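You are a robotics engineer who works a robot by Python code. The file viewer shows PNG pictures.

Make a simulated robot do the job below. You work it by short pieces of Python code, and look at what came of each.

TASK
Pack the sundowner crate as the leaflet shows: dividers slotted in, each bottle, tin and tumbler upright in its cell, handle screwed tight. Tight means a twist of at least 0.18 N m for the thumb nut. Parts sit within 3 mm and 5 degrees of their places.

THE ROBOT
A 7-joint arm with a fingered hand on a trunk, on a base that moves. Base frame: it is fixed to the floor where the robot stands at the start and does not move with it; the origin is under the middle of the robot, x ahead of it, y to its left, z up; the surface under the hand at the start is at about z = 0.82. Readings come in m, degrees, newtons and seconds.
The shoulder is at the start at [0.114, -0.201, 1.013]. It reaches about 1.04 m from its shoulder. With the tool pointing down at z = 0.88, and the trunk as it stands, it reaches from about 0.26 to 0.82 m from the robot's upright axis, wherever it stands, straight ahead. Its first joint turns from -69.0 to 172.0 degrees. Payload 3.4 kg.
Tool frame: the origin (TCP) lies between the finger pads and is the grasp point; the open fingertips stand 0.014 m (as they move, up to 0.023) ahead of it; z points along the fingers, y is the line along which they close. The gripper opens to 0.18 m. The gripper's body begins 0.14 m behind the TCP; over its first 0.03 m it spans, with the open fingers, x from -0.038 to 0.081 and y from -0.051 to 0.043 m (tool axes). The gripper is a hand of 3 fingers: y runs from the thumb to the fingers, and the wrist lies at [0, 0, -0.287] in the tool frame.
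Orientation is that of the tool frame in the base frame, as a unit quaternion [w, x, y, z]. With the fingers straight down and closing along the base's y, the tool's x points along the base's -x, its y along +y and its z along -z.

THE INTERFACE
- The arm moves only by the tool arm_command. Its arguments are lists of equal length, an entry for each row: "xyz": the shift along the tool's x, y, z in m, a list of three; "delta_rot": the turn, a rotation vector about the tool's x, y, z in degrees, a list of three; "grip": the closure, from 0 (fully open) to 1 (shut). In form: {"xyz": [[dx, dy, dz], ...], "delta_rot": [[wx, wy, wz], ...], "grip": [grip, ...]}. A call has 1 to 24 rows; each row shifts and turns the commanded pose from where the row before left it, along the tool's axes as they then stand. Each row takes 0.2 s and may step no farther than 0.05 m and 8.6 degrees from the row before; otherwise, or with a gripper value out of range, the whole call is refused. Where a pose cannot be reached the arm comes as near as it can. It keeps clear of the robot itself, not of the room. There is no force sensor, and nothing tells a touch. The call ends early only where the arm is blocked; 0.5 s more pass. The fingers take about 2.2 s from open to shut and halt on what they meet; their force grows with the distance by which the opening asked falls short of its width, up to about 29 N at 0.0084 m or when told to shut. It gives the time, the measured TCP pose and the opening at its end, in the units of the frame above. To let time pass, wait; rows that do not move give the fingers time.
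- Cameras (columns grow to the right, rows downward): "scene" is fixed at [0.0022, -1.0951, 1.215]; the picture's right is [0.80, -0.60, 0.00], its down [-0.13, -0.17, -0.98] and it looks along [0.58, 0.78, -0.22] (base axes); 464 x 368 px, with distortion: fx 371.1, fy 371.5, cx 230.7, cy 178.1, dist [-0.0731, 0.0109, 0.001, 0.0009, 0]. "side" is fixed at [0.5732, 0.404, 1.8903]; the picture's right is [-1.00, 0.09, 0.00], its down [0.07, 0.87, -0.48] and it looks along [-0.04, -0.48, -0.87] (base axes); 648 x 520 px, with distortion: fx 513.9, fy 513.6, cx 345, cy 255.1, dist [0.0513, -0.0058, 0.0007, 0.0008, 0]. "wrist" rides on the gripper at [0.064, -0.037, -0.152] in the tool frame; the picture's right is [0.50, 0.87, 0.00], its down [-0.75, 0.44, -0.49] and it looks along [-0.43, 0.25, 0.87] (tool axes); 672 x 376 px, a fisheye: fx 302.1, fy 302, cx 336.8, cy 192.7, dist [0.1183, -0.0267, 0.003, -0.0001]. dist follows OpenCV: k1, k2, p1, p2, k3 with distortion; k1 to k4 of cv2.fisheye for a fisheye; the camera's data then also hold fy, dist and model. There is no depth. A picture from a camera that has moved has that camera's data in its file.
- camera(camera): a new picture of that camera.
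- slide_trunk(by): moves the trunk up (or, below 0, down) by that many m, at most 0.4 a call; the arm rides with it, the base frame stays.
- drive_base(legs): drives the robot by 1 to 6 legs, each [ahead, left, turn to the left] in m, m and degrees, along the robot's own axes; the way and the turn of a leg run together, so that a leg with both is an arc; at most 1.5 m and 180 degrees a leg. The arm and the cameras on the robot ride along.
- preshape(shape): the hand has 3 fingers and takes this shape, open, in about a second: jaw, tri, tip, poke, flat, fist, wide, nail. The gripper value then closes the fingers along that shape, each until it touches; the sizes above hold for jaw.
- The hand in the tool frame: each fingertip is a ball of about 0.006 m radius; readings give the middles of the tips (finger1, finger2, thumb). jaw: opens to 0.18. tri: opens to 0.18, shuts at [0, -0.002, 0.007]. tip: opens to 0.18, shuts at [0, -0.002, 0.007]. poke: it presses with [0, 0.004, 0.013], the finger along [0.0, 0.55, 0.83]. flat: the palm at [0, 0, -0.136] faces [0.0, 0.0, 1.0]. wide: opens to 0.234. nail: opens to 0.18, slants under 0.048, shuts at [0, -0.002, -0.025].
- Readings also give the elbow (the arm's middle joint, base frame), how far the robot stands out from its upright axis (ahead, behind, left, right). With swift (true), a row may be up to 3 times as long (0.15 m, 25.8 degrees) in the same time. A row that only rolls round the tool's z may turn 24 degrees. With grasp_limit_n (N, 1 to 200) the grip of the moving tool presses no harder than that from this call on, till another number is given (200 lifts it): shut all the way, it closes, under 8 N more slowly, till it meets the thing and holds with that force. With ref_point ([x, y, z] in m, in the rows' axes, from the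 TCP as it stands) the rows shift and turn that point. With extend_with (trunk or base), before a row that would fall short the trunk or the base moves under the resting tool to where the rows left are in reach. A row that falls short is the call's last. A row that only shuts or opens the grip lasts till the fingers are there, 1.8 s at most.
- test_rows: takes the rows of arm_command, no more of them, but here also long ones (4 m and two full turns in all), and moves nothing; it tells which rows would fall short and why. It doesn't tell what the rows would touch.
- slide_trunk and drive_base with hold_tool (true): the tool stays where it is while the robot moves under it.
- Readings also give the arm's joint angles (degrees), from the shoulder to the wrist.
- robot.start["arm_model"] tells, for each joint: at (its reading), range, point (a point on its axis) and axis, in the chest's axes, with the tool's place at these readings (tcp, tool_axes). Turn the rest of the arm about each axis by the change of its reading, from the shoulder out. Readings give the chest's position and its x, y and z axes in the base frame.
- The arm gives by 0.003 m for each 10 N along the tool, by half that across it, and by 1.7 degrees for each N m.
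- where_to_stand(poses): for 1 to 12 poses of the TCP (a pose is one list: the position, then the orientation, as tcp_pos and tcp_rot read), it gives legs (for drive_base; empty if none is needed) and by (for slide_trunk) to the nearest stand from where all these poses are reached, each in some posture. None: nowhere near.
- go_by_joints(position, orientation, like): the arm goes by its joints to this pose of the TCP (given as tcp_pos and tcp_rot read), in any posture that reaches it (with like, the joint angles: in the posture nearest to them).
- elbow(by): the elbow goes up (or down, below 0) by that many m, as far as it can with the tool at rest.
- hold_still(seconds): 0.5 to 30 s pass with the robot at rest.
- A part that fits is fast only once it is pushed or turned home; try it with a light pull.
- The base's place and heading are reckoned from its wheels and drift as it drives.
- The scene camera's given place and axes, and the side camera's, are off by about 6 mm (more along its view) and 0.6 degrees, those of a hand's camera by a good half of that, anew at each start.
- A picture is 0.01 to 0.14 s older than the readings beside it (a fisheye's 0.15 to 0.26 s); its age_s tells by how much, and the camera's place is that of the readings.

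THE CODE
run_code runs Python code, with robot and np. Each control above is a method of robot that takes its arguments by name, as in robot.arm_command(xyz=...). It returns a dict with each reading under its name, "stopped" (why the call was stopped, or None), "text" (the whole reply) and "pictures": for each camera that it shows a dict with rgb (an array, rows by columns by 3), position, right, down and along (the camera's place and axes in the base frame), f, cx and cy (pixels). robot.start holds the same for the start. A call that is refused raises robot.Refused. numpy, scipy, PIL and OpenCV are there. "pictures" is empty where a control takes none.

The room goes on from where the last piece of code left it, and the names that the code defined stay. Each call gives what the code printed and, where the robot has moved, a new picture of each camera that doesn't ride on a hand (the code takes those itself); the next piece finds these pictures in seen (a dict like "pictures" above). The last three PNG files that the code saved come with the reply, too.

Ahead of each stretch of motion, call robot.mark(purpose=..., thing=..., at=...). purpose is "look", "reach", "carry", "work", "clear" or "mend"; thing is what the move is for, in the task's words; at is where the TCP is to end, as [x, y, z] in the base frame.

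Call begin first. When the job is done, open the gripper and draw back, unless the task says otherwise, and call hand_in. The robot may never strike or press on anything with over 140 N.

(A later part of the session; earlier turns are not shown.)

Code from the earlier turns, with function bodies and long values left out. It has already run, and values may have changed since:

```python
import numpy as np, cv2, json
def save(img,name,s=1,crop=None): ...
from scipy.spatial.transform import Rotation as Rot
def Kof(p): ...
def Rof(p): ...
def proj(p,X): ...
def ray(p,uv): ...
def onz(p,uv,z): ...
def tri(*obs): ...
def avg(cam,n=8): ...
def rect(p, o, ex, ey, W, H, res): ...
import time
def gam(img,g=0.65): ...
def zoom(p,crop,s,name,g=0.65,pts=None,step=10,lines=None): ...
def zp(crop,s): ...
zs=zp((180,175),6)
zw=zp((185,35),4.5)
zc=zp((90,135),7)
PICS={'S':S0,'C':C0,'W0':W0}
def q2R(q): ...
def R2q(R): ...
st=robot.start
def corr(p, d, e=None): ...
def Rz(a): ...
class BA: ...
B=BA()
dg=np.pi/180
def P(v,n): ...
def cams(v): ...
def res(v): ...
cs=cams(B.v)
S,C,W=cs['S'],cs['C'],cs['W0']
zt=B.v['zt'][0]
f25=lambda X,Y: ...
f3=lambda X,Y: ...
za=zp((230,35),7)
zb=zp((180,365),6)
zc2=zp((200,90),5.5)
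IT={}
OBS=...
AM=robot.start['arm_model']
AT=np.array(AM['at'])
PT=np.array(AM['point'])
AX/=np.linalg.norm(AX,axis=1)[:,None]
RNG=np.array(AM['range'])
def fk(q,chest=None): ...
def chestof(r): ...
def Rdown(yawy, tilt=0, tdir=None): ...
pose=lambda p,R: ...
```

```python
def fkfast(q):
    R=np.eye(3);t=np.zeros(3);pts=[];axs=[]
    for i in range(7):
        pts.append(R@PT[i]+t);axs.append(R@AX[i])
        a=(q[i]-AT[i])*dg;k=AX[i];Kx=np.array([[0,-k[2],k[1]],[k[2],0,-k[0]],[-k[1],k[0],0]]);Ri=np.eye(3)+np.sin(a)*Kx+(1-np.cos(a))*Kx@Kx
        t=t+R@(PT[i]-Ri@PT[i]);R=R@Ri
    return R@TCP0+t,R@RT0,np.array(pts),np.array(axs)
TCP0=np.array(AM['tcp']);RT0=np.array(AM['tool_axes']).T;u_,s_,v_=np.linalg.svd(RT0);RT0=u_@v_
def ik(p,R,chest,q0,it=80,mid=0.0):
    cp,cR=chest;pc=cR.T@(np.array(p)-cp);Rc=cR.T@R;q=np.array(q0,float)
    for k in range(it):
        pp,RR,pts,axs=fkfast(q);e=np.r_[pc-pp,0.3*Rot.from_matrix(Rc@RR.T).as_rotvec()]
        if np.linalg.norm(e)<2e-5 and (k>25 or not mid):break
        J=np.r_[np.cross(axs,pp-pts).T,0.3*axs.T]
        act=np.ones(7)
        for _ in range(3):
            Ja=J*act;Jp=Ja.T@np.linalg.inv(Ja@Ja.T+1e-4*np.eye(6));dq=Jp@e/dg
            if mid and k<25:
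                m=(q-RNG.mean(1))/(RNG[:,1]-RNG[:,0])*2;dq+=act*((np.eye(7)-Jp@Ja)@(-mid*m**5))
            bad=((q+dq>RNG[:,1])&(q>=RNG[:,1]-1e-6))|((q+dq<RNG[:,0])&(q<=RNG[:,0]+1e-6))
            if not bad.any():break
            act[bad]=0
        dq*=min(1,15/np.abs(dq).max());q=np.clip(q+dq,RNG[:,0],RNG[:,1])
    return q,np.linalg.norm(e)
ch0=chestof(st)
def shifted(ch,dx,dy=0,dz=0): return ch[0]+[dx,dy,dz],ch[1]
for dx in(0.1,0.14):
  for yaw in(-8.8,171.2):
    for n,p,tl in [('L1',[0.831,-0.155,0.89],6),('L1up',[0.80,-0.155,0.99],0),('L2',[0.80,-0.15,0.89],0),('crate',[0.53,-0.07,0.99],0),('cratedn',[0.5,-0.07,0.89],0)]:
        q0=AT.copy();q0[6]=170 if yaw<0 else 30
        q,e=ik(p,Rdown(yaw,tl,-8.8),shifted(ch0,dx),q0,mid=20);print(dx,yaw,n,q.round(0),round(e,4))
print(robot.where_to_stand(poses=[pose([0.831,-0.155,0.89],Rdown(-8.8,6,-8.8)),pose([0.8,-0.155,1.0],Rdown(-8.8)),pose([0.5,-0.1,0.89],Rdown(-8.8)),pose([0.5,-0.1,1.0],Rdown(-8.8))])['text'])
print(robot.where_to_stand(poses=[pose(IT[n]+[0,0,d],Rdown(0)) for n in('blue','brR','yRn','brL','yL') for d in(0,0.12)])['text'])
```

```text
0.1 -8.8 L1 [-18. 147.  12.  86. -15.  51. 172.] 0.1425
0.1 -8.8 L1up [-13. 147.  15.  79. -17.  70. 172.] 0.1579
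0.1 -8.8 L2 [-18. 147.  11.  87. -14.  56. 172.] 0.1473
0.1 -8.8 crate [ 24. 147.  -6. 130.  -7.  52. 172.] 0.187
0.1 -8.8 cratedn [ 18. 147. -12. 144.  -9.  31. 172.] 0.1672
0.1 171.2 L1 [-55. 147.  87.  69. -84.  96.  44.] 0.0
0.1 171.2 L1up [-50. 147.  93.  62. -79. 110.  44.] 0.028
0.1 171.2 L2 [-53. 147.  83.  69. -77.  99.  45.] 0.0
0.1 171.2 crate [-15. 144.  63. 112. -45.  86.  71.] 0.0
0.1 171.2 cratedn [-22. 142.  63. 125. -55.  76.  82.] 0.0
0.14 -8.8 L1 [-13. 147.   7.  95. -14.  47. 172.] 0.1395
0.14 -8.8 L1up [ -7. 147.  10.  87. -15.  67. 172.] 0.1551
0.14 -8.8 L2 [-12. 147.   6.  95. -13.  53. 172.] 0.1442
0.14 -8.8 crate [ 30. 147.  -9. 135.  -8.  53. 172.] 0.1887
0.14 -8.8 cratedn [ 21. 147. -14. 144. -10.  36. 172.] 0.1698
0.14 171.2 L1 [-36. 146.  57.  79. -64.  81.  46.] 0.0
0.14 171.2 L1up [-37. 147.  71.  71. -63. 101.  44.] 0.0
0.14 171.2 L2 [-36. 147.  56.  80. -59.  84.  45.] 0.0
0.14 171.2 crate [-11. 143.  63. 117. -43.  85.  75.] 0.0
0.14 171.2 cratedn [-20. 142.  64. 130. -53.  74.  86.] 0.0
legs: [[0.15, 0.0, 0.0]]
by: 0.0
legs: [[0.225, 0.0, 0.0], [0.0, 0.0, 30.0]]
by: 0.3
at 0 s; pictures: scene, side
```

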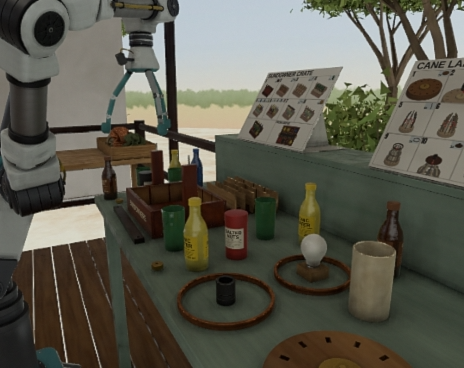

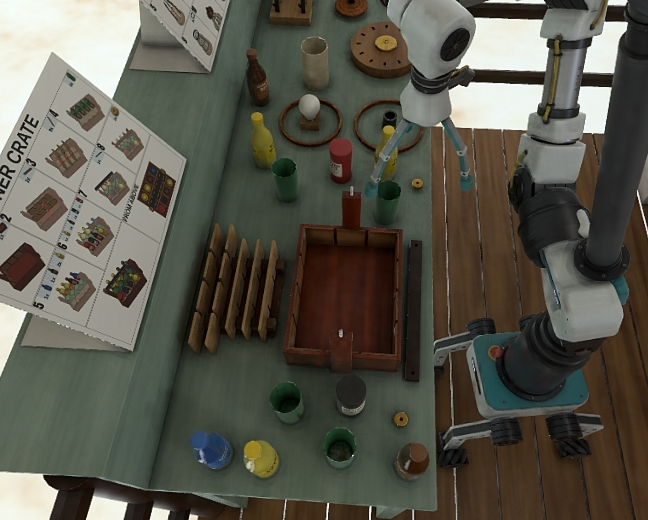

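```python
def Ry(a): c,s=np.cos(a),np.sin(a); return np.array([[c,0,s],[0,1,0],[-s,0,c]])
RNG0=RNG.copy()
def reach_ok(p,ch):
    global RNG
    RNG=RNG0.copy();RNG[6]=[-999,999]
    best=None
    for q0 in([-20,135,60,100,-50,80,0],[10,100,30,120,-30,70,0]):
        q,e=ik(p,Rdown(200),ch,q0,mid=15,it=45)
        if e<5e-4: best=q;break
    RNG=RNG0.copy();return best
for dz,pit in[(0.2,10),(0.3,6)]:
    ch=(np.array([0.0,0,1.0186+dz]),Ry(pit*dg))
    for z in(0.84,0.93,1.05,1.17):
        print('dz',dz,'z',z)
        for y in(0.25,0.0,-0.2,-0.4,-0.7):
            print('  y',y,''.join('#' if reach_ok([x,y,z],ch) is not None else '.' for x in np.arange(0.1,0.81,0.05)))
```

```text
dz 0.2 z 0.84
  y 0.25 ...............
  y 0.0 ...............
  y -0.2 ...########....
  y -0.4 ############...
  y -0.7 #########......
dz 0.2 z 0.93
  y 0.25 ...............
  y 0.0 ...............
  y -0.2 ...########....
  y -0.4 .###########...
  y -0.7 ##########.....
dz 0.2 z 1.05
  y 0.25 ...............
  y 0.0 ...............
  y -0.2 ...#########...
  y -0.4 .############..
  y -0.7 ..########.....
dz 0.2 z 1.17
  y 0.25 ...............
  y 0.0 ...............
  y -0.2 .##########....
  y -0.4 .###########...
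  y -0.7 #########......
dz 0.3 z 0.84
  y 0.25 ...............
  y 0.0 ...............
  y -0.2 ..######.......
  y -0.4 ##########.....
  y -0.7 #########......
dz 0.3 z 0.93
  y 0.25 ...............
  y 0.0 ...............
  y -0.2 ...#######.....
  y -0.4 ############...
  y -0.7 #########......
dz 0.3 z 1.05
  y 0.25 ...............
  y 0.0 ...............
  y -0.2 ...########....
  y -0.4 .###########...
  y -0.7 ##########.....
dz 0.3 z 1.17
  y 0.25 ...............
  y 0.0 ...............
  y -0.2 ...########....
  y -0.4 ...#########...
  y -0.7 ....######.....
at 0 s; pictures: none, as the robot has not moved
```

```python
def flip(q): 
    q=np.array(q,float);q[0]+=180;q[1]=180-q[1];q[2]-=180;return q
qa=np.array([-36,146,57,79,-64,81,46.]);print(fkfast(qa)[0],fkfast(flip(qa))[0])
def reach2(p,ch):
    global RNG
    RNG=RNG0.copy();RNG[6]=[-999,999];RNG[1]=[-23,85]
    best=None
    for q0 in([130,30,-110,90,-50,80,0],[100,10,-100,60,-70,70,0]):
        q,e=ik(p,Rdown(200),ch,q0,mid=10,it=50)
        if e<5e-4: best=q;break
    RNG=RNG0.copy();return best
print('      '+''.join(str(int(x*10+1e-6)) if i%2==0 else ' ' for i,x in enumerate(np.arange(0.1,0.81,0.05))))
for dz,pit in[(0,18.7),(0.2,10),(0.3,6)]:
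    ch=(np.array([0.0,0,1.0186+dz]),Ry(pit*dg))
    rows={}
    for z in(0.84,0.93,1.05,1.17):
        for y in(0.25,0.1,-0.05,-0.2,-0.4,-0.7):
            rows.setdefault(y,[]).append(''.join('#' if reach2([x,y,z],ch) is not None else '.' for x in np.arange(0.1,0.81,0.05)))
    print('dz',dz)
    for y in rows: print('%5.2f'%y,'  '.join(rows[y]))
```

```text
[ 0.6059 -0.1583  0.0715] [ 0.6058 -0.1582  0.0715]
      1 2 3 4 5 6 7 8
dz 0
 0.25 ##########.....  ##########.....  ########.......  ######.........
 0.10 ############...  ############...  ###########....  #########......
-0.05 ..###########..  #############..  ############...  ##########.....
-0.20 ...###########.  ..###########..  ############...  .......###.....
-0.40 ......#######..  .....########..  .......#####...  ...............
-0.70 ......####.....  ......###......  .......#.......  ...............
dz 0.2
 0.25 ##########.....  .#########.....  ##########.....  #########......
 0.10 ############...  ############...  ############...  ############...
-0.05 ..###########..  ..###########..  .############..  #############..
-0.20 ...###########.  ...###########.  ...##########..  .############..
-0.40 ......#######..  ......#######..  ......#######..  .....#######...
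-0.70 ......####.....  .......###.....  ......###......  ......###......
dz 0.3
 0.25 ##########.....  ##########.....  .#########.....  ##########.....
 0.10 ############...  ############...  ############...  ############...
-0.05 #############..  ..###########..  ..###########..  .############..
-0.20 ..###########..  ...###########.  ...###########.  ...##########..
-0.40 .....########..  ......#######..  ......#######..  .....########..
-0.70 ......###......  ......####.....  .......###.....  ......###......
at 0 s; pictures: none, as the robot has not moved
```

```python
robot.mark(purpose='reach',thing='long divider',at=[0.80,-0.08,0.89])
r=robot.slide_trunk(by=0.2);print(r['text']);last=r
```

```text
time: 3.1
tcp_pos: [0.3979, -0.1983, 1.3296]
tcp_rot: [0.001, 0.0, 1.0, 0.002]
opening: 0.1801
shape: jaw
fingertips: [[0.0829, 0.048, 0.0065], [-0.0831, 0.048, 0.0072], [0.0, -0.0958, 0.0068]]
joint angles: [-4.7, 147.1, 31.4, 92.0, -32.5, 97.7, 117.4]
elbow: [0.1103, -0.3989, 1.5438]
trunk travel left (down, up): [-0.325, 0.217]
robot x, y, heading: [-0.0011, -0.001, -0.0]
stands out: [0.49, 0.256, 0.239, 0.488]
chest position: [0.0181, -0.0056, 1.2169]
chest axes: [[0.9985, 0.0003, -0.0547], [0.0, 1.0, 0.0041], [0.0547, -0.0041, 0.9985]]
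at 3 s; pictures: scene, side
```

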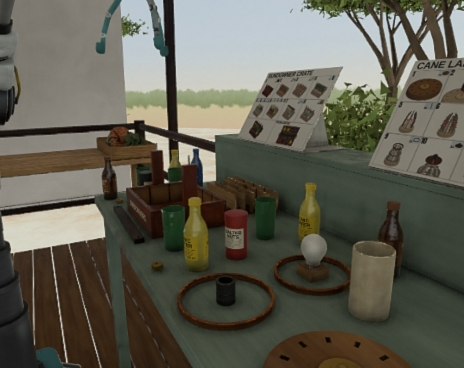

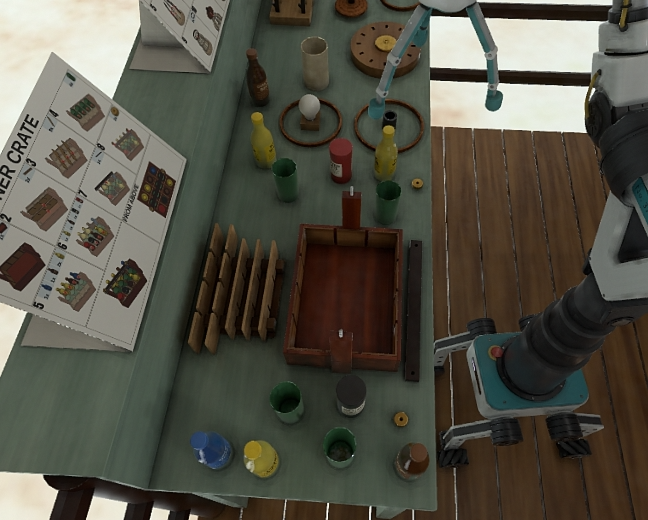

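```python
def wshot(name,n=6):
    p=avg('wrist',n);p['tcp']=np.array(last['tcp_pos']);p['R']=q2R(last['tcp_rot']);p['tips']=np.array(last['fingertips']);PICS[name]=p;return p
W1=wshot('W1');S1=avg('side');C1=avg('scene')
ch1=chestof(last)
# table of reach for the second posture: random joint samples -> best joint margin per cell
def margin(q): return np.min(np.minimum(q[:6]-RNG0[:6,0],RNG0[:6,1]-q[:6])-np.array([0,0,0,15,0,0])*(q[3]<70))
def best_ik(p,R,ch,free7=True):
    global RNG
    RNG=RNG0.copy();RNG[1]=[-23,88]
    if free7:RNG[6]=[-999,999]
    best=(None,-1)
    for q0 in([125,25,-110,90,-50,80,0],[90,10,-90,70,-80,70,0],[120,60,-100,120,-40,70,0]):
        q,e=ik(p,R,ch,q0,mid=12,it=60)
        if e<3e-4 and margin(q)>best[1]: best=(q,margin(q))
        if best[1]>12:break
    RNG=RNG0.copy();return best
def stand(x,y,h,ch=None):
    ch=ch or ch1;return np.array([x,y,0])+Rz(h*dg)@ch[0],Rz(h*dg)@ch[1]
cx,cy,ca=B.v['crate']
def CF(u,v,z): return np.array([cx,cy,0])+Rz(ca)@np.array([u,v,z])
T={'L1':([0.83,-0.09,0.89],Rdown(-8.8,5,-8.8)),'L2':([0.805,-0.08,0.89],Rdown(-8.8)),'L2up':([0.805,-0.08,1.0],Rdown(-8.8))}
for n,(u,v) in {'FL':(-.07,.105),'FR':(-.07,-.105),'BL':(.07,.105),'BR':(.07,-.105)}.items():
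    T[n]=(CF(u,v,0.94),Rdown(200));T[n+'u']=(CF(u,v,1.16),Rdown(200))
for n,X in IT.items(): T[n]=(X+[0,0,-0.01],Rdown(200))
T['bar']=([0.385,-0.047,0.835],Rdown(200));T['nR']=([0.327,-0.378,0.835],Rdown(200));T['nL']=([0.448,0.192,0.835],Rdown(200))
t0=time.time()
for s_ in[(0.17,0.0,0),(0.2,0.05,0),(0.2,-0.05,-10),(0.17,-0.1,-20),(0.15,-0.25,0),(0.14,-0.2,-20)]:
    ch=stand(*s_);print(s_,{n:int(best_ik(p,R,ch)[1]) for n,(p,R) in T.items()},int(time.time()-t0))
```

```text
(0.17, 0.0, 0) {'L1': 36, 'L2': 33, 'L2up': 26, 'FL': 23, 'FLu': 27, 'FR': 3, 'FRu': 14, 'BL': 37, 'BLu': 23, 'BR': 26, 'BRu': 14, 'brR': 5, 'yRf': 22, 'yRn': -1, 'red': -1, 'tRf': 28, 'tRn': -1, 'brL': 6, 'yL': 8, 'blue': -1, 'tLf': 25, 'tLn': 12, 'black': 25, 'bar': 4, 'nR': -1, 'nL': 14} 0
(0.2, 0.05, 0) {'L1': 36, 'L2': 33, 'L2up': 26, 'FL': 14, 'FLu': 25, 'FR': -1, 'FRu': 8, 'BL': 33, 'BLu': 22, 'BR': 21, 'BRu': 9, 'brR': -1, 'yRf': 20, 'yRn': -1, 'red': -1, 'tRf': 27, 'tRn': -1, 'brL': 11, 'yL': 18, 'blue': 15, 'tLf': 33, 'tLn': 19, 'black': 31, 'bar': -1, 'nR': -1, 'nL': 17} 1
(0.2, -0.05, -10) {'L1': 32, 'L2': 31, 'L2up': 27, 'FL': 22, 'FLu': 29, 'FR': 6, 'FRu': 18, 'BL': 27, 'BLu': 26, 'BR': 28, 'BRu': 20, 'brR': 23, 'yRf': 24, 'yRn': -1, 'red': 22, 'tRf': 30, 'tRn': -1, 'brL': -1, 'yL': -1, 'blue': -1, 'tLf': 7, 'tLn': -1, 'black': 9, 'bar': 11, 'nR': -1, 'nL': 0} 2
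(0.17, -0.1, -20) {'L1': 7, 'L2': 6, 'L2up': 5, 'FL': 8, 'FLu': 14, 'FR': 19, 'FRu': 27, 'BL': 10, 'BLu': 10, 'BR': 38, 'BRu': 24, 'brR': 11, 'yRf': 27, 'yRn': 12, 'red': 30, 'tRf': 33, 'tRn': 9, 'brL': -1, 'yL': -1, 'blue': -1, 'tLf': -1, 'tLn': -1, 'black': -1, 'bar': 14, 'nR': -1, 'nL': -1} 4
(0.15, -0.25, 0) {'L1': 9, 'L2': 7, 'L2up': 6, 'FL': 5, 'FLu': 7, 'FR': 27, 'FRu': 28, 'BL': 8, 'BLu': 6, 'BR': 38, 'BRu': 24, 'brR': 23, 'yRf': 26, 'yRn': 0, 'red': 17, 'tRf': 33, 'tRn': 9, 'brL': -1, 'yL': -1, 'blue': -1, 'tLf': -1, 'tLn': -1, 'black': -1, 'bar': 12, 'nR': -1, 'nL': -1} 5
(0.14, -0.2, -20) {'L1': -1, 'L2': -1, 'L2up': -1, 'FL': -1, 'FLu': -1, 'FR': 23, 'FRu': 29, 'BL': -1, 'BLu': -1, 'BR': 24, 'BRu': 25, 'brR': 24, 'yRf': 28, 'yRn': 13, 'red': 32, 'tRf': 34, 'tRn': 17, 'brL': -1, 'yL': -1, 'blue': -1, 'tLf': -1, 'tLn': -1, 'black': -1, 'bar': 4, 'nR': 2, 'nL': -1} 6
at 3 s; pictures: none, as the robot has not moved
```

```python
from scipy.interpolate import RegularGridInterpolator as RGI
t0=time.time()
gx=np.arange(0.0,0.81,0.05);gy=np.arange(-0.75,0.46,0.05);gz=[0.83,0.94,1.05,1.18]
TAB=np.zeros((len(gx),len(gy),len(gz)))
for i,x in enumerate(gx):
  for j,y in enumerate(gy):
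    for k,z in enumerate(gz):
        d=np.hypot(x-0.035,y+0.2)
        TAB[i,j,k]=-10 if d>0.77 or d<0.12 else (lambda m:m if m>=0 else -10)(best_ik([x,y,z],Rdown(200),ch1)[1])
print(time.time()-t0)
for k in(0,1,3):
    print('z',gz[k]);print('      '+' '.join('%3d'%round(x*100) for x in gx))
    for j in range(len(gy)-1,-1,-1): print('%5.2f'%gy[j],' '.join('%3d'%TAB[i,j,k] if TAB[i,j,k]>=0 else '  .' for i in range(len(gx))))
zoom(C1,(0,170,200,368),4,'a.png',step=20);zoom(S1,(280,250,648,520),4,'b.png',step=20);
```

```text
67.51962041854858
z 0.83
        0   5  10  15  20  25  30  35  40  45  50  55  60  65  70  75  80
 0.45   .   .   .   .   .   .   .   .   .   .   .   .   .   .   .   .   .
 0.40   .   .   .   .   .   .   .   .   .   .   .   .   .   .   .   .   .
 0.35   .   .   .   .   .   .   .   .   .   .   .   .   .   .   .   .   .
 0.30   .   .   .   .   0   0   3   4   4   3   1   .   .   .   .   .   .
 0.25   .   .   0   0   4   7   9  11  12  11  10   6   .   .   .   .   .
 0.20   .   0   0   5   9  13  14  16  18  18  17  15  10   .   .   .   .
 0.15   .   0   4  10  12  17  20  23  25  25  24  22  19  12   .   .   .
 0.10   0   2   9  15  17  23  27  30  32  32  32  30  26  21   .   .   .
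 0.05   0   5   8  11  15  20  26  32  37  38  39  37  33  29  11   .   .
 0.00   .   .   0   3   8  14  20  27  35  39  40  40  38  35  20   .   .
-0.05   .   .   .   .   2   8  15  23  31  39  40  39  38  37  25   .   .
-0.10   .   .   .   .   .   4  12  19  28  37  39  39  38  37  29   3   .
-0.15   .   .   .   .   .   2   9  17  26  35  38  38  38  37  31   7   .
-0.20   .   .   .   .   .   1   9  17  25  34  38  38  38  37  32   9   .
-0.25   .   .   .   .   .   1   9  17  26  35  38  38  37  37  31   8   .
-0.30   .   .   .   .   .   .  11  19  28  36  37  37  37  37  29   4   .
-0.35   .   .   .   .   .   .   .  22  30  38  37  37  37  37  26   .   .
-0.40   .   .   .   .   .   .   .   .  34  38  38  37  37  37  20   .   .
-0.45   .   .   .   .   .   .   .   .  39  38  38  37  37  33  12   .   .
-0.50   .   .   .   .   .   .   .   .   .  39  38  38  37  25   .   .   .
-0.55   .   .   .   .   .   .   .   .   .  39  38  37  33  14   .   .   .
-0.60   .   .   .   .   .   .   .   .   .  39  38  37  22   .   .   .   .
-0.65   .   .   .   .   .   .   .   .   .  39  38  25   5   .   .   .   .
-0.70   .   .   .   .   .   .   .   .   5  38  26   8   .   .   .   .   .
-0.75   0   0   .   .   .   .   .   .  35  24   7   .   .   .   .   .   .
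z 0.94
        0   5  10  15  20  25  30  35  40  45  50  55  60  65  70  75  80
 0.45   .   .   .   .   .   .   .   .   .   .   .   .   .   .   .   .   .
 0.40   .   .   .   .   .   .   .   .   .   .   .   .   .   .   .   .   .
 0.35   .   .   .   .   .   .   .   .   .   .   .   .   .   .   .   .   .
 0.30   .   .   .   .   .   1   3   4   5   4   2   .   .   .   .   .   .
 0.25   .   .   .   0   4   7  10  12  12  12  11   7   1   .   .   .   .
 0.20   .   .   0   5  10  13  16  18  19  19  18  16  12   .   .   .   .
 0.15   .   .   5  11  15  19  23  25  26  26  25  23  20  14   .   .   .
 0.10   .   2  10  15  19  24  29  32  33  34  33  31  27  22   2   .   .
 0.05   0   4   5   8  12  17  23  30  37  37  36  34  32  30  15   .   .
 0.00   .   .   .   1   5  11  17  25  32  36  35  34  32  31  23   .   .
-0.05   .   .   .   .   .   6  13  20  28  35  34  33  32  31  28   2   .
-0.10   .   .   .   .   .   1   9  17  26  33  33  32  31  30  29   8   .
-0.15   .   .   .   .   .   .   7  15  24  31  31  31  31  30  29  12   .
-0.20   .   .   .   .   .   .   6  14  23  30  30  30  30  29  29  13   .
-0.25   .   .   .   .   .   .   7  15  24  28  29  29  29  29  28  12   .
-0.30   .   .   .   .   .   .   9  17  25  27  28  28  28  28  28   9   .
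-0.35   .   .   .   .   .   .   .  20  25  26  27  27  28  28  27   3   .
-0.40   .   .   .   .   .   .   .   .  24  25  26  27  27  27  23   .   .
-0.45   0   .   .   .   .   .   .   .   .  24  25  26  27  27  16   .   .
-0.50   .   .   .   .   .   .   .   .   .  24  25  26  26  26   4   .   .
-0.55   .   .   .   .   .   .   .   .   .  23  25  26  26  18   .   .   .
-0.60   .   .   .   .   .   .   .   .   .  23  25  26  25   1   .   .   .
-0.65   .   .   .   .   .   .   .   .   .  24  25  25   9   .   .   .   .
-0.70   .   .   3   .   .   .   .   .   .  24  25  12   .   .   .   .   .
-0.75   .   .   .   .   .   .   .   .  23  24  11   .   .   .   .   .   .
z 1.18
        0   5  10  15  20  25  30  35  40  45  50  55  60  65  70  75  80
 0.45   .   .   .   .   .   .   .   .   .   .   .   .   .   .   .   .   .
 0.40   .   .   .   .   .   .   .   .   .   .   .   .   .   .   .   .   .
 0.35   .   .   .   .   .   .   .   .   .   .   .   .   .   .   .   .   .
 0.30   0   0   1   3   4   5   5   5   3   0   .   .   .   .   .   .   .
 0.25   2   5   7   9  11  12  13  13  12  10   6   .   .   .   .   .   .
 0.20   7  10  13  16  18  20  20  21  20  18  15  11   .   .   .   .   .
 0.15  12  16  20  23  25  27  28  26  24  22  20  17  13   .   .   .   .
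 0.10  18  22  25  28  30  28  27  26  24  22  21  18  15   4   .   .   .
 0.05  17  17  18  21  25  27  26  24  23  22  20  18  16  12   .   .   .
 0.00  11  11  12  15  19  24  24  23  22  21  20  18  16  13   .   .   .
-0.05   5   5   7  10  14  20  21  20  20  19  18  17  16  13   6   .   .
-0.10   .   .   .   6  11  17  18  17  17  17  17  16  15  13  10   .   .
-0.15   .   .   .   4   9  14  14  14  14  14  15  15  14  13  10   .   .
-0.20   .   .   .   .   8   8   9  10  11  12  13  13  13  12   9   .   .
-0.25   .   .   .   1   1   2   4   6   7   9  10  11  11  11   9   .   .
-0.30   .   .   .   .   .   0   0   1   4   6   8   9  10  10   8   .   .
-0.35   .   .   .   .   .   .   0   0   0   3   6   8   9   9   6   .   .
-0.40   .   .   .   .   .   .   .   0   0   1   4   6   8   8   .   .   .
-0.45   .   .   .   .   .   .   .   .   0   0   2   5   6   7   .   .   .
-0.50   0   .   .   .   .   .   .   .   0   0   1   4   6   4   .   .   .
-0.55   0   .   .   .   .   .   .   .   .   0   0   3   5   .   .   .   .
-0.60   1   .   .   .   .   .   .   .   .   0   1   3   .   .   .   .   .
-0.65   .   .   .   .   .   .   .   .   0   0   1   4   .   .   .   .   .
-0.70   .   .   .   .   .   .   .   .   0   0   3   .   .   .   .   .   .
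-0.75   .   .   .   .   .   .   .   .   0   2   .   .   .   .   .   .   .
at 3 s; pictures: a.png, b.png
```

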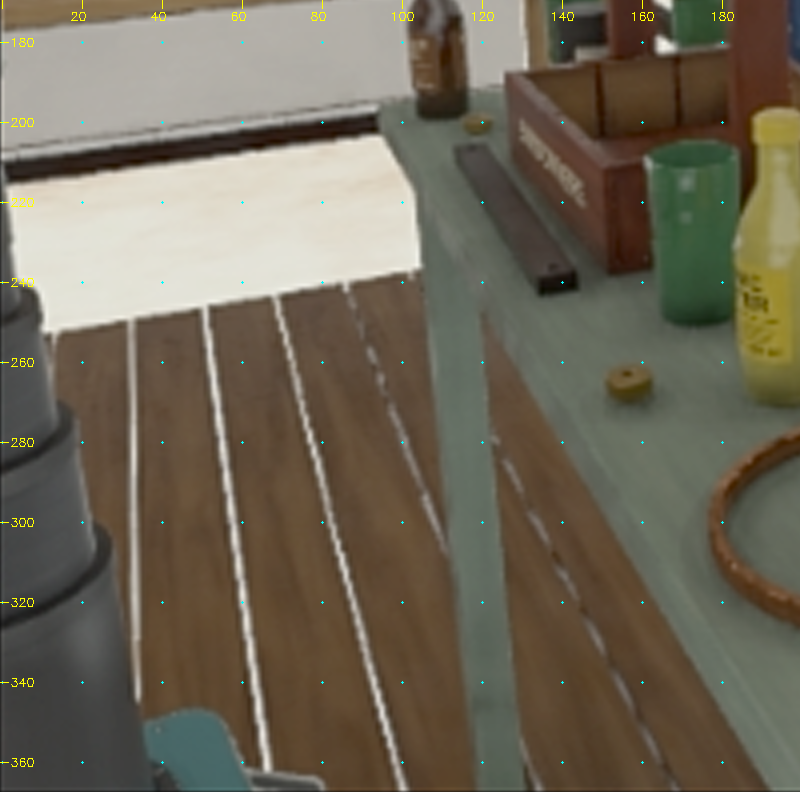

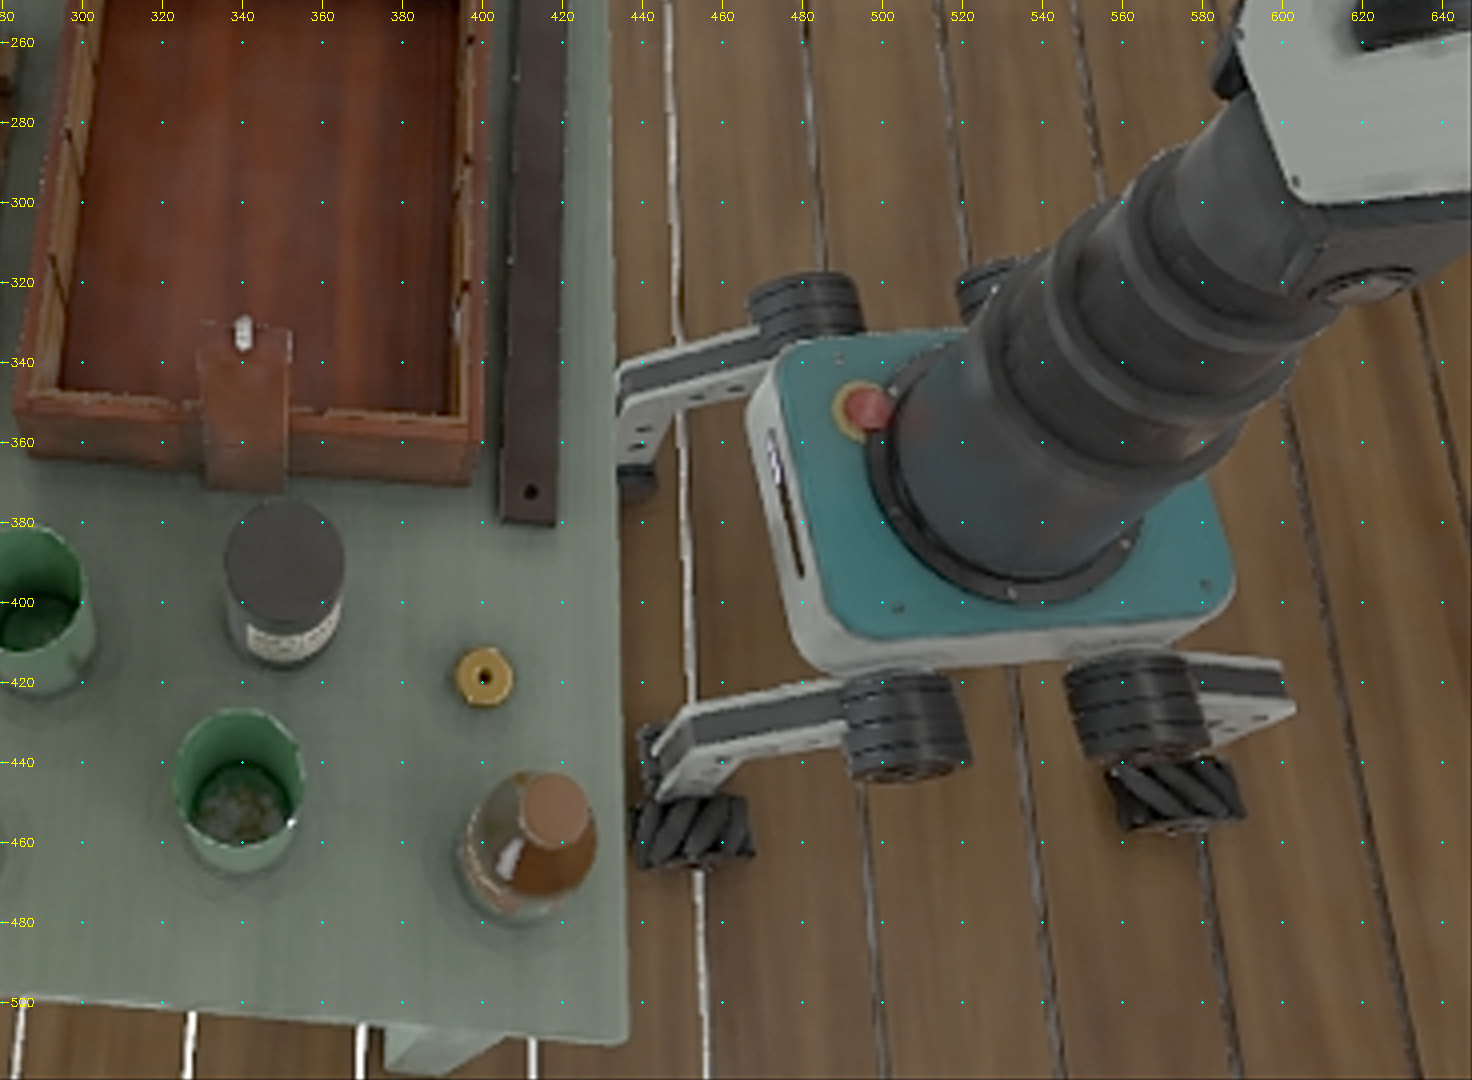

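```python
print('leg foot',onz(S,[(376,517),(396,518)],0.0))
TI=RGI((gx,gy,gz),TAB,bounds_error=False,fill_value=-10)
def marg(s_,Ps):
    Ps=np.array(Ps,float);return TI((Ps-[s_[0],s_[1],0])@Rz(s_[2]*dg))
up=lambda X,d:np.array(X)+[0,0,d]
cell=lambda r,c,z:CF(0.07*(r-1),0.105-0.07*c,z)
left=[[0.835,-0.09,0.89],[0.81,-0.08,1.0],CF(0,-0.07,0.89),CF(-0.035,0.035,0.89),CF(0,0.07,0.89),[0.448,0.192,0.835],CF(0,0.153,1.05)]+[up(IT[n],d) for n in('tLf','tLn','yL','blue','brL','black') for d in(-0.01,0.12)]+[cell(*rc,z) for rc in[(1,0),(1,1),(2,0),(2,3),(0,1),(0,2)] for z in(0.95,1.15)]
right=[up(IT[n],d) for n in('tRf','tRn','yRf','yRn','brR','red') for d in(-0.01,0.12)]+[cell(*rc,z) for rc in[(1,2),(1,3),(2,1),(2,2),(0,0),(0,3)] for z in(0.95,1.15)]+[[0.385,-0.047,0.835],CF(0,-0.153,1.05)]
for nm,Ps in(('left',left),('right',right),('right+nut',right+[[0.327,-0.378,0.835]])):
    out=[]
    for x in np.arange(0.0,0.25,0.01):
        for y in np.arange(-0.45,0.12,0.02):
            if (Rz(-ca)@np.array([x-cx,y-cy,0]))[0]>-0.19-0.16: continue
            for h in range(-40,41,5):
                out.append((round(marg((x,y,h),Ps).min(),1),round(x,2),round(y,2),h))
    out.sort(reverse=True);print(nm,[tuple(map(float,o)) for o in out[:10]])
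```

```text
leg foot [[0.4713 0.324  0.    ]
 [0.4073 0.332  0.    ]]
left [(8.3, 0.15, 0.11, 0.0), (6.5, 0.16, 0.09, 0.0), (6.4, 0.16, 0.11, 0.0), (6.4, 0.14, 0.09, 5.0), (5.9, 0.13, 0.11, 5.0), (5.6, 0.18, 0.11, -5.0), (5.4, 0.14, 0.11, 5.0), (5.0, 0.17, 0.11, -5.0), (4.9, 0.13, 0.07, 10.0), (4.6, 0.15, 0.07, 5.0)]
right [(11.4, 0.08, -0.21, 0.0), (11.2, 0.07, -0.21, 0.0), (10.8, 0.05, -0.27, 10.0), (10.8, 0.04, -0.27, 10.0), (10.6, 0.07, -0.23, 5.0), (10.5, 0.09, -0.21, 0.0), (10.5, 0.07, -0.25, 5.0), (10.3, 0.06, -0.25, 5.0), (10.2, 0.11, -0.19, -5.0), (10.2, 0.03, -0.27, 10.0)]
right+nut [(7.2, 0.03, -0.25, 5.0), (6.9, 0.02, -0.27, 10.0), (6.7, 0.01, -0.29, 15.0), (6.7, 0.0, -0.31, 20.0), (6.6, 0.03, -0.29, 10.0), (6.6, 0.01, -0.33, 20.0), (6.6, 0.0, -0.29, 15.0), (6.6, 0.0, -0.33, 20.0), (6.5, 0.02, -0.31, 15.0), (6.4, 0.01, -0.31, 15.0)]
at 3 s; pictures: none, as the robot has not moved
```

```python
p=[0.46,-0.10,1.20];R=Rdown(-8.8)
q,m=best_ik(p,R,ch1);q[6]=(q[6]+180)%360-180;print(q,m)
for nm,pp,RR in[('L1',[0.83,-0.09,0.89],Rdown(-8.8,5,-8.8)),('L2',[0.805,-0.08,0.89],Rdown(-8.8)),('cr',CF(-0.035,0.035,0.89),Rdown(-8.8)),('cru',CF(-0.035,0.035,1.13),Rdown(-8.8)),('S3',[0.70,-0.1,0.89],Rdown(-8.8)),('crS',CF(0,0.07,0.89),Rdown(-98.8))]:
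    qq,m=best_ik(pp,RR,stand(0.14,0.02,0));qq[6]=(qq[6]+180)%360-180;print(nm,qq.round(0),m)
try:
    r=robot.go_by_joints(position=p,orientation=[float(a) for a in R2q(R)],like=[float(a) for a in q]);print(r['text']);last=r
except robot.Refused as e: print('refused',e)
```

```text
[ 130.0348   36.9531 -100.8797   93.1114  -59.9799  100.3165 -115.1936] 14.683541170617914
L1 [  95.   25. -100.   61.  -87.   79. -136.] 36.05884468842807
L2 [  95.   24. -101.   60.  -83.   82. -136.] 32.84923728429803
cr [  99.   36. -103.  121.  -91.   79.  -87.] 23.210045412628148
cru [125.  36. -96. 113. -61.  92. -95.] 22.567617862187305
S3 [  97.   37. -101.   88.  -87.   81. -121.] 33.932491305851755
crS [ 100.   30. -105.  112.  -88.   78.   -1.] 31.995289561910866
refused it found no way there; nothing moved
at 3 s; pictures: scene, side
```

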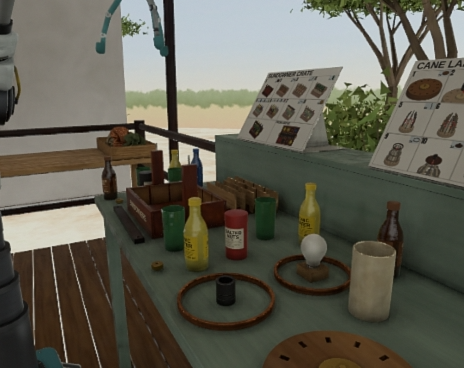

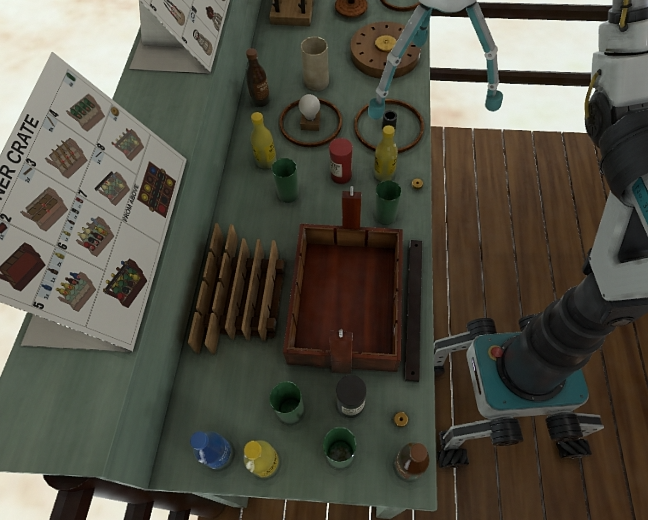

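```python
qn=np.array(last['joint angles'])
def jpath(qa,qb,ch,show=True):
    Ps=[fk(qa+(qb-qa)*t,ch) for t in np.linspace(0,1,11)];a,b=Ps[0][0],Ps[-1][0];dev=[]
    for p_,R_,pts in Ps:
        t=np.clip((p_-a)@(b-a)/((b-a)@(b-a)),0,1);dev.append(np.linalg.norm(p_-a-t*(b-a)))
        if show:print(p_,'z-axis',R_[:,2].round(2),'elbow',pts[3].round(2),round(dev[-1],3))
    return max(dev),min(x[0][2] for x in Ps)-min(a[2],b[2])
print(jpath(qn,q,ch1))
```

```text
[ 0.3934 -0.1942  1.3297] z-axis [ 0.01 -0.   -1.  ] elbow [ 0.11 -0.4   1.54] 0.0
[ 0.3783 -0.2955  1.3493] z-axis [ 0.12  0.13 -0.98] elbow [ 0.04 -0.46  1.5 ] 0.104
[ 0.3595 -0.3709  1.3341] z-axis [ 0.2   0.28 -0.94] elbow [-0.01 -0.52  1.44] 0.18
[ 0.3545 -0.4101  1.2951] z-axis [ 0.24  0.43 -0.87] elbow [-0.02 -0.56  1.36] 0.222
[ 0.3692 -0.4095  1.2501] z-axis [ 0.22  0.56 -0.79] elbow [ 0.   -0.58  1.29] 0.231
[ 0.3975 -0.3731  1.215 ] z-axis [ 0.15  0.66 -0.74] elbow [ 0.05 -0.59  1.24] 0.213
[ 0.427  -0.3112  1.1965] z-axis [ 0.05  0.69 -0.72] elbow [ 0.12 -0.58  1.21] 0.174
[ 0.447  -0.2383  1.1918] z-axis [-0.06  0.64 -0.77] elbow [ 0.19 -0.55  1.22] 0.118
[ 0.4548 -0.1703  1.1929] z-axis [-0.12  0.5  -0.86] elbow [ 0.25 -0.52  1.26] 0.062
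[ 0.4561 -0.1211  1.1947] z-axis [-0.1   0.28 -0.96] elbow [ 0.29 -0.47  1.33] 0.02
[ 0.46 -0.1   1.2 ] z-axis [ 0.  0. -1.] elbow [ 0.3  -0.41  1.41] 0.0
(np.float64(0.23079004004055167), np.float64(-0.008226242299171016))
at 3 s; pictures: none, as the robot has not moved
```

```python
for p in([0.46,-0.16,1.2],[0.46,-0.2,1.2],[0.48,-0.22,1.2],[0.5,-0.25,1.2]):
    q,m=best_ik(p,R,ch1);q[6]=(q[6]+180)%360-180;print(p,q.round(0),round(m),jpath(qn,q,ch1,False))
for p in([0.46,-0.2,1.2],[0.48,-0.22,1.2],[0.5,-0.25,1.2]):
    q,m=best_ik(p,R,ch1);q[6]=(q[6]+180)%360-180
    try:
        r=robot.go_by_joints(position=p,orientation=[float(a) for a in R2q(R)],like=[float(a) for a in q]);print(p,r['text']);last=r;break
    except robot.Refused as e: print('refused',e)
```

```text
[0.46, -0.16, 1.2] [ 131.   44. -102.   95.  -62.  103. -120.] 12 (np.float64(0.24224829838798423), np.float64(-0.016828465522025438))
[0.46, -0.2, 1.2] [ 131.   49. -102.   95.  -63.  105. -125.] 10 (np.float64(0.24529242045513977), np.float64(-0.02201914631967261))
[0.48, -0.22, 1.2] [ 131.   49. -103.   91.  -65.  106. -129.] 9 (np.float64(0.24999261546279714), np.float64(-0.028825172399141508))
[0.5, -0.25, 1.2] [ 131.   51. -105.   87.  -67.  106. -135.] 9 (np.float64(0.25143620152116297), np.float64(-0.03681908081474172))
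[0.46, -0.2, 1.2] time: 10.9
tcp_pos: [0.4596, -0.1991, 1.199]
tcp_rot: [0.001, 0.758, 0.653, -0.002]
opening: 0.1801
shape: jaw
fingertips: [[0.0829, 0.048, 0.0065], [-0.0831, 0.048, 0.0072], [0.0, -0.0958, 0.0068]]
joint angles: [132.7, 48.9, -103.7, 96.1, -62.8, 104.0, -123.9]
elbow: [0.2522, -0.4688, 1.3905]
trunk travel left (down, up): [-0.325, 0.217]
robot x, y, heading: [-0.0011, -0.001, -0.0]
stands out: [0.562, 0.256, 0.239, 0.556]
chest position: [0.0201, -0.0058, 1.2205]
chest axes: [[0.9985, 0.0002, -0.0541], [0.0, 1.0, 0.0044], [0.0541, -0.0044, 0.9985]]
at 11 s; pictures: scene, side
```

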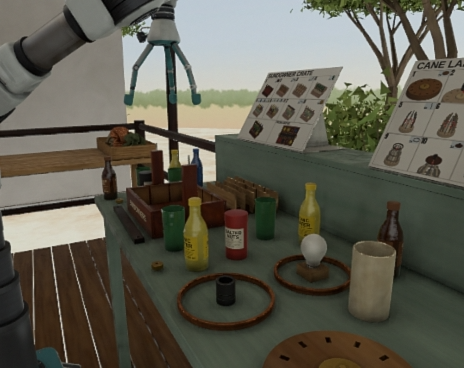

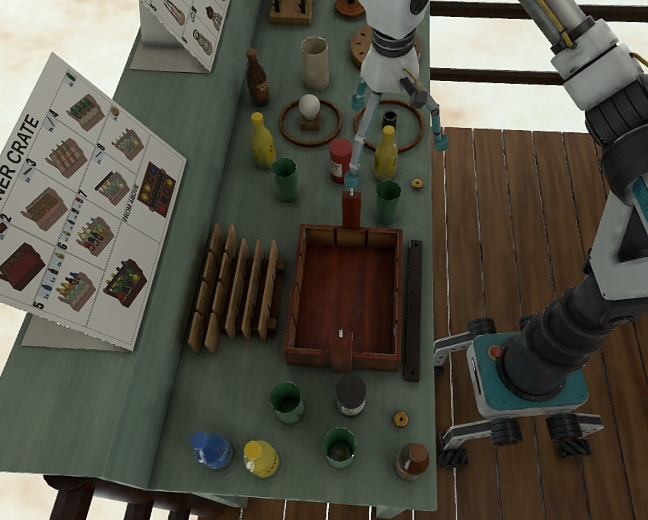

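```python
W2=wshot('W2')
from scipy.spatial.transform import Slerp
CMD={'p':np.array(p,float),'R':R.copy(),'g':0.0}
def rows_of(poses,p0=None,R0=None):
    p0=CMD['p'] if p0 is None else p0;R0=CMD['R'] if R0 is None else R0
    xyz=[];rot=[];gr=[]
    for p_,R_,g_ in poses:
        xyz.append([float(a) for a in R0.T@(p_-p0)]);rot.append([float(a) for a in Rot.from_matrix(R0.T@R_).as_rotvec()/dg]);gr.append(float(np.clip(g_,0,1)));p0,R0=p_,R_
    return xyz,rot,gr
def plan(wps,v=0.04,w=8.0,blend=0.03,vend=0.008,dgmax=0.09,vstart=0.015):
    # wps: (pos, R or None, grip or None[, step limit]); corners rounded; returns a pose for each row
    Ps=[CMD['p']];Rs=[CMD['R']];Gs=[CMD['g']];Vs=[]
    for wp in wps:
        Ps.append(np.array(wp[0],float));Rs.append(Rs[-1] if len(wp)<2 or wp[1] is None else wp[1]);Gs.append(Gs[-1] if len(wp)<3 or wp[2] is None else wp[2]);Vs.append(wp[3] if len(wp)>3 else v)
    n=len(wps);sl=Slerp(np.arange(n+1),Rot.from_matrix(Rs));L=[np.linalg.norm(Ps[i+1]-Ps[i]) for i in range(n)]
    ts=np.linspace(0,n,400*n+1);X=np.array([np.interp(ts,np.arange(n+1),np.array(Ps)[:,k]) for k in range(3)]).T
    for i in range(1,n):
        b=min(blend,L[i-1]*0.45,L[i]*0.45)
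        if b<1e-4:continue
        ta,tb=i-b/L[i-1],i+b/L[i];A=Ps[i]+(Ps[i-1]-Ps[i])*b/L[i-1];Bp=Ps[i]+(Ps[i+1]-Ps[i])*b/L[i]
        m=(ts>=ta)&(ts<=tb);s=np.interp(ts[m],[ta,i,tb],[0,.5,1])[:,None];X[m]=(1-s)**2*A+2*s*(1-s)*Ps[i]+s*s*Bp
    RR=sl(ts);G=np.interp(ts,np.arange(n+1),Gs);dX=np.linalg.norm(np.diff(X,axis=0),axis=1);dR=(RR[:-1].inv()*RR[1:]).magnitude()/dg
    vl=np.array(Vs)[np.minimum(ts[:-1].astype(int),n-1)].astype(float);vl[0]=min(vl[0],vstart);vl[-1]=min(vl[-1],vend);acc=0.014
    for i in range(1,len(vl)):vl[i]=min(vl[i],np.sqrt(vl[i-1]**2+2*acc*dX[i]))
    for i in range(len(vl)-2,-1,-1):vl[i]=min(vl[i],np.sqrt(vl[i+1]**2+2*acc*dX[i]))
    c=np.r_[0,np.cumsum(np.maximum.reduce([dX/vl,dR/w,np.abs(np.diff(G))/dgmax])+1e-9)];N=max(1,int(np.ceil(c[-1]-1e-3)))
    tt=np.interp(np.linspace(0,c[-1],N+1)[1:],c,ts);tt[-1]=n
    return [(np.array([np.interp(t,ts,X[:,k]) for k in range(3)]),sl(t).as_matrix(),float(np.interp(t,ts,G))) for t in tt]
def show(r):
    e=np.array(r['tcp_pos'])-CMD['p'];er=Rot.from_matrix(q2R(r['tcp_rot'])@CMD['R'].T).as_rotvec()/dg
    print('t',r['time'],'tcp',r['tcp_pos'],'err mm',(e*1e3).round(1),'deg',er.round(2),'open',r['opening'],'q',r['joint angles'],'stopped',r['stopped'])
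def run(poses,**kw):
    global last
    k=-(-len(poses)//24);m=-(-len(poses)//k)
    for i in range(0,len(poses),m):
        xyz,rot,gr=rows_of(poses[i:i+m]);r=robot.arm_command(xyz=xyz,delta_rot=rot,grip=gr,**kw);last=r
        CMD['p'],CMD['R'],CMD['g']=poses[i:i+m][-1];show(r)
        if r['stopped']: print(r['text']);raise RuntimeError('stopped')
    return r
def test(poses):
    out=[];p0,R0=CMD['p'],CMD['R']
    sub=poses if len(poses)<=24 else [poses[int(round(i))] for i in np.linspace(0,len(poses)-1,24)]
    xyz,rot,gr=rows_of(sub);t=robot.test_rows(xyz=xyz,delta_rot=rot,grip=gr)['text'];return t
def go(wps,lim=None,check=True,**kw):
    ps=plan(wps,**kw)
    if check:
        t=test(ps)
        if 'short' in t and 'no row' not in t.lower() and 'none' not in t.lower(): print(t);raise RuntimeError('would fall short')
    return run(ps,**({} if lim is None else {'grasp_limit_n':lim}))
ps=plan([([0.47,-0.03,1.10],None,0.5)]);print(len(ps),test(ps))
zoom(W2,(0,0,672,376),2.4,'a.png',step=50);
```

```text
7 every row is in reach
fingertips at the last pose, as now bent (base frame): [[0.53, 0.045, 1.093], [0.505, -0.12, 1.093], [0.375, -0.015, 1.093]]
at 11 s; pictures: scene, side, a.png
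```

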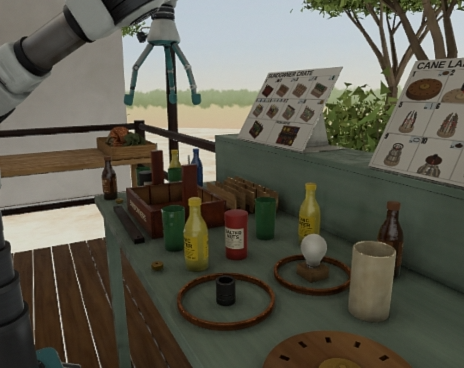

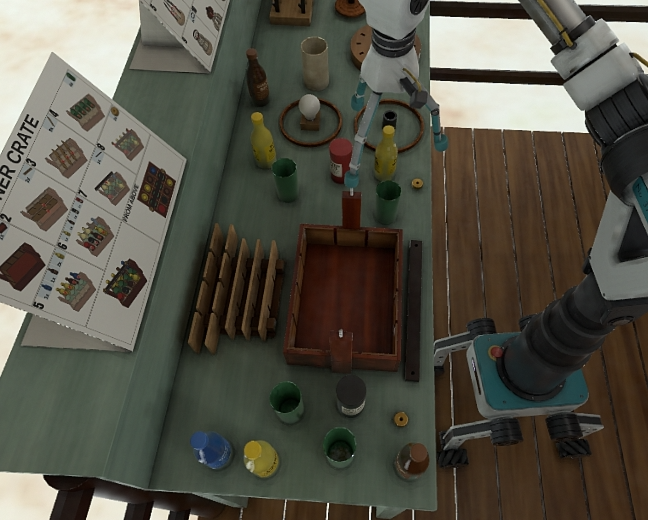

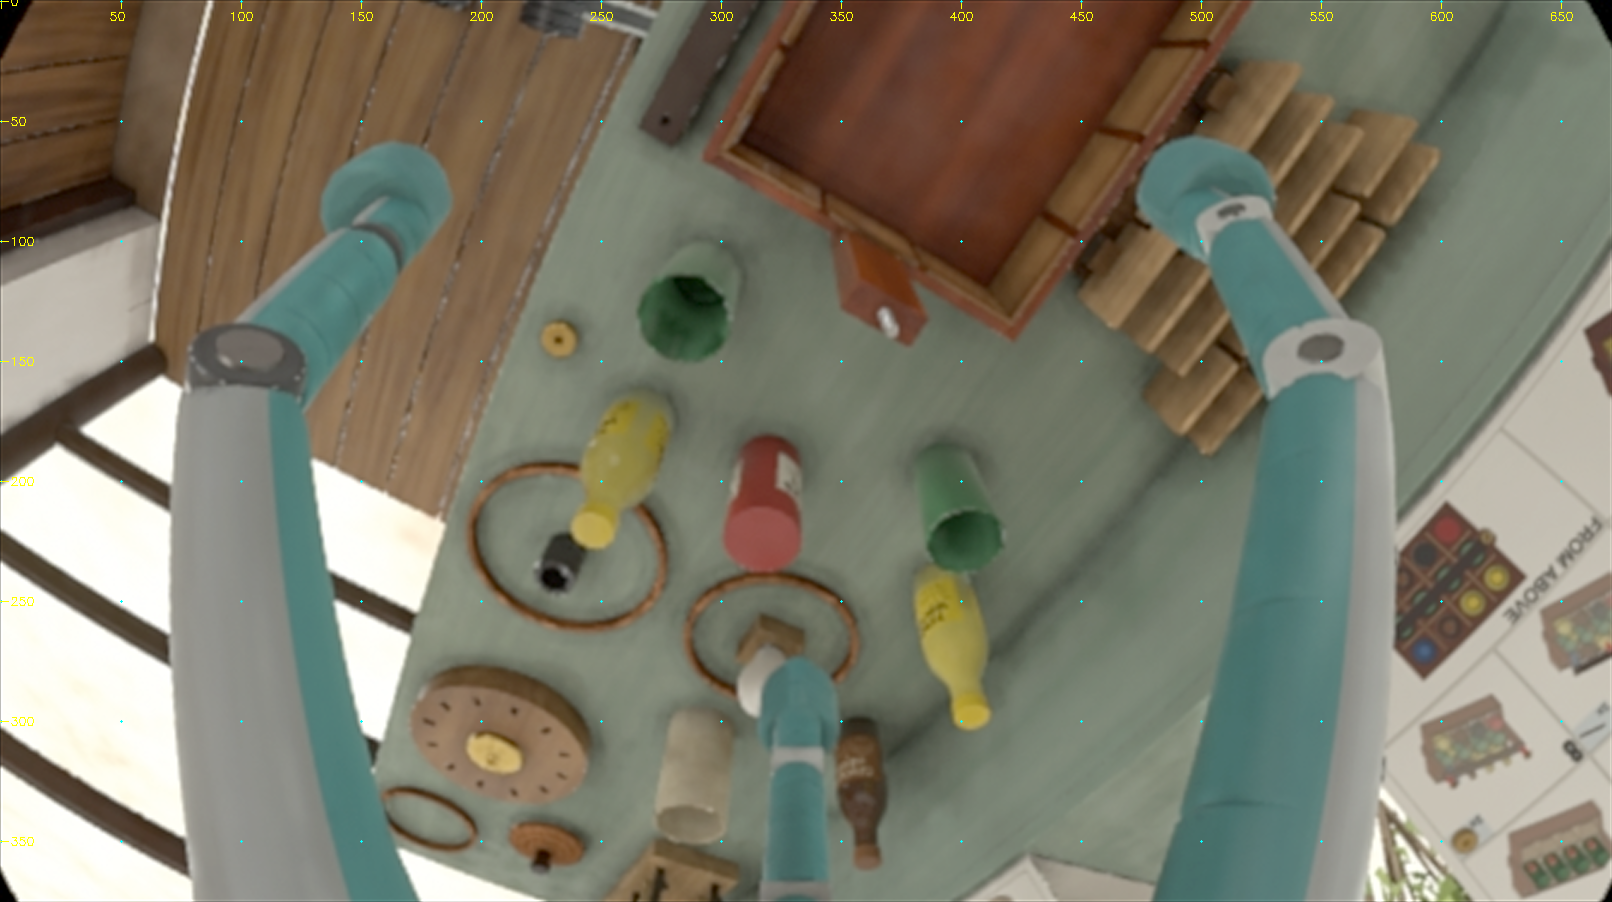

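```python
def go(wps,lim=None,check=True,**kw):
    ps=plan(wps,**kw)
    if check:
        t=test(ps)
        if not t.startswith('every row is in reach'): print(t);raise RuntimeError('would fall short')
    return run(ps,**({} if lim is None else {'grasp_limit_n':lim}))
r=go([([0.48,-0.02,1.10],None,0.6)]);print(r['text'])
W3=wshot('W3');S3=avg('side');C3=avg('scene')
zoom(W3,(0,0,672,376),2.4,'a.png',step=50);
```

```text
t 13.1 tcp [0.481, -0.02, 1.1008] err mm [1.  0.  0.8] deg [-0.24  0.1   0.29] open 0.0602 q [123.5, 27.1, -105.5, 94.3, -63.5, 87.7, -108.4] stopped None
time: 13.1
tcp_pos: [0.481, -0.02, 1.1008]
tcp_rot: [0.001, 0.758, 0.653, -0.002]
opening: 0.0602
shape: jaw
fingertips: [[0.0284, 0.0171, 0.0062], [-0.0292, 0.0168, 0.0056], [-0.0001, -0.0356, 0.0061]]
joint angles: [123.5, 27.1, -105.5, 94.3, -63.5, 87.7, -108.4]
elbow: [0.3462, -0.3468, 1.3927]
joints allow a turn about the tool's z of: [300.0, -60.0]
trunk travel left (down, up): [-0.325, 0.217]
robot x, y, heading: [-0.0011, -0.001, -0.0]
stands out: [0.587, 0.256, 0.239, 0.43]
chest position: [0.0206, -0.0035, 1.2172]
chest axes: [[0.9984, 0.0002, -0.0562], [0.0, 1.0, 0.003], [0.0562, -0.003, 0.9984]]
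at 13 s; pictures: scene, side, a.png
```

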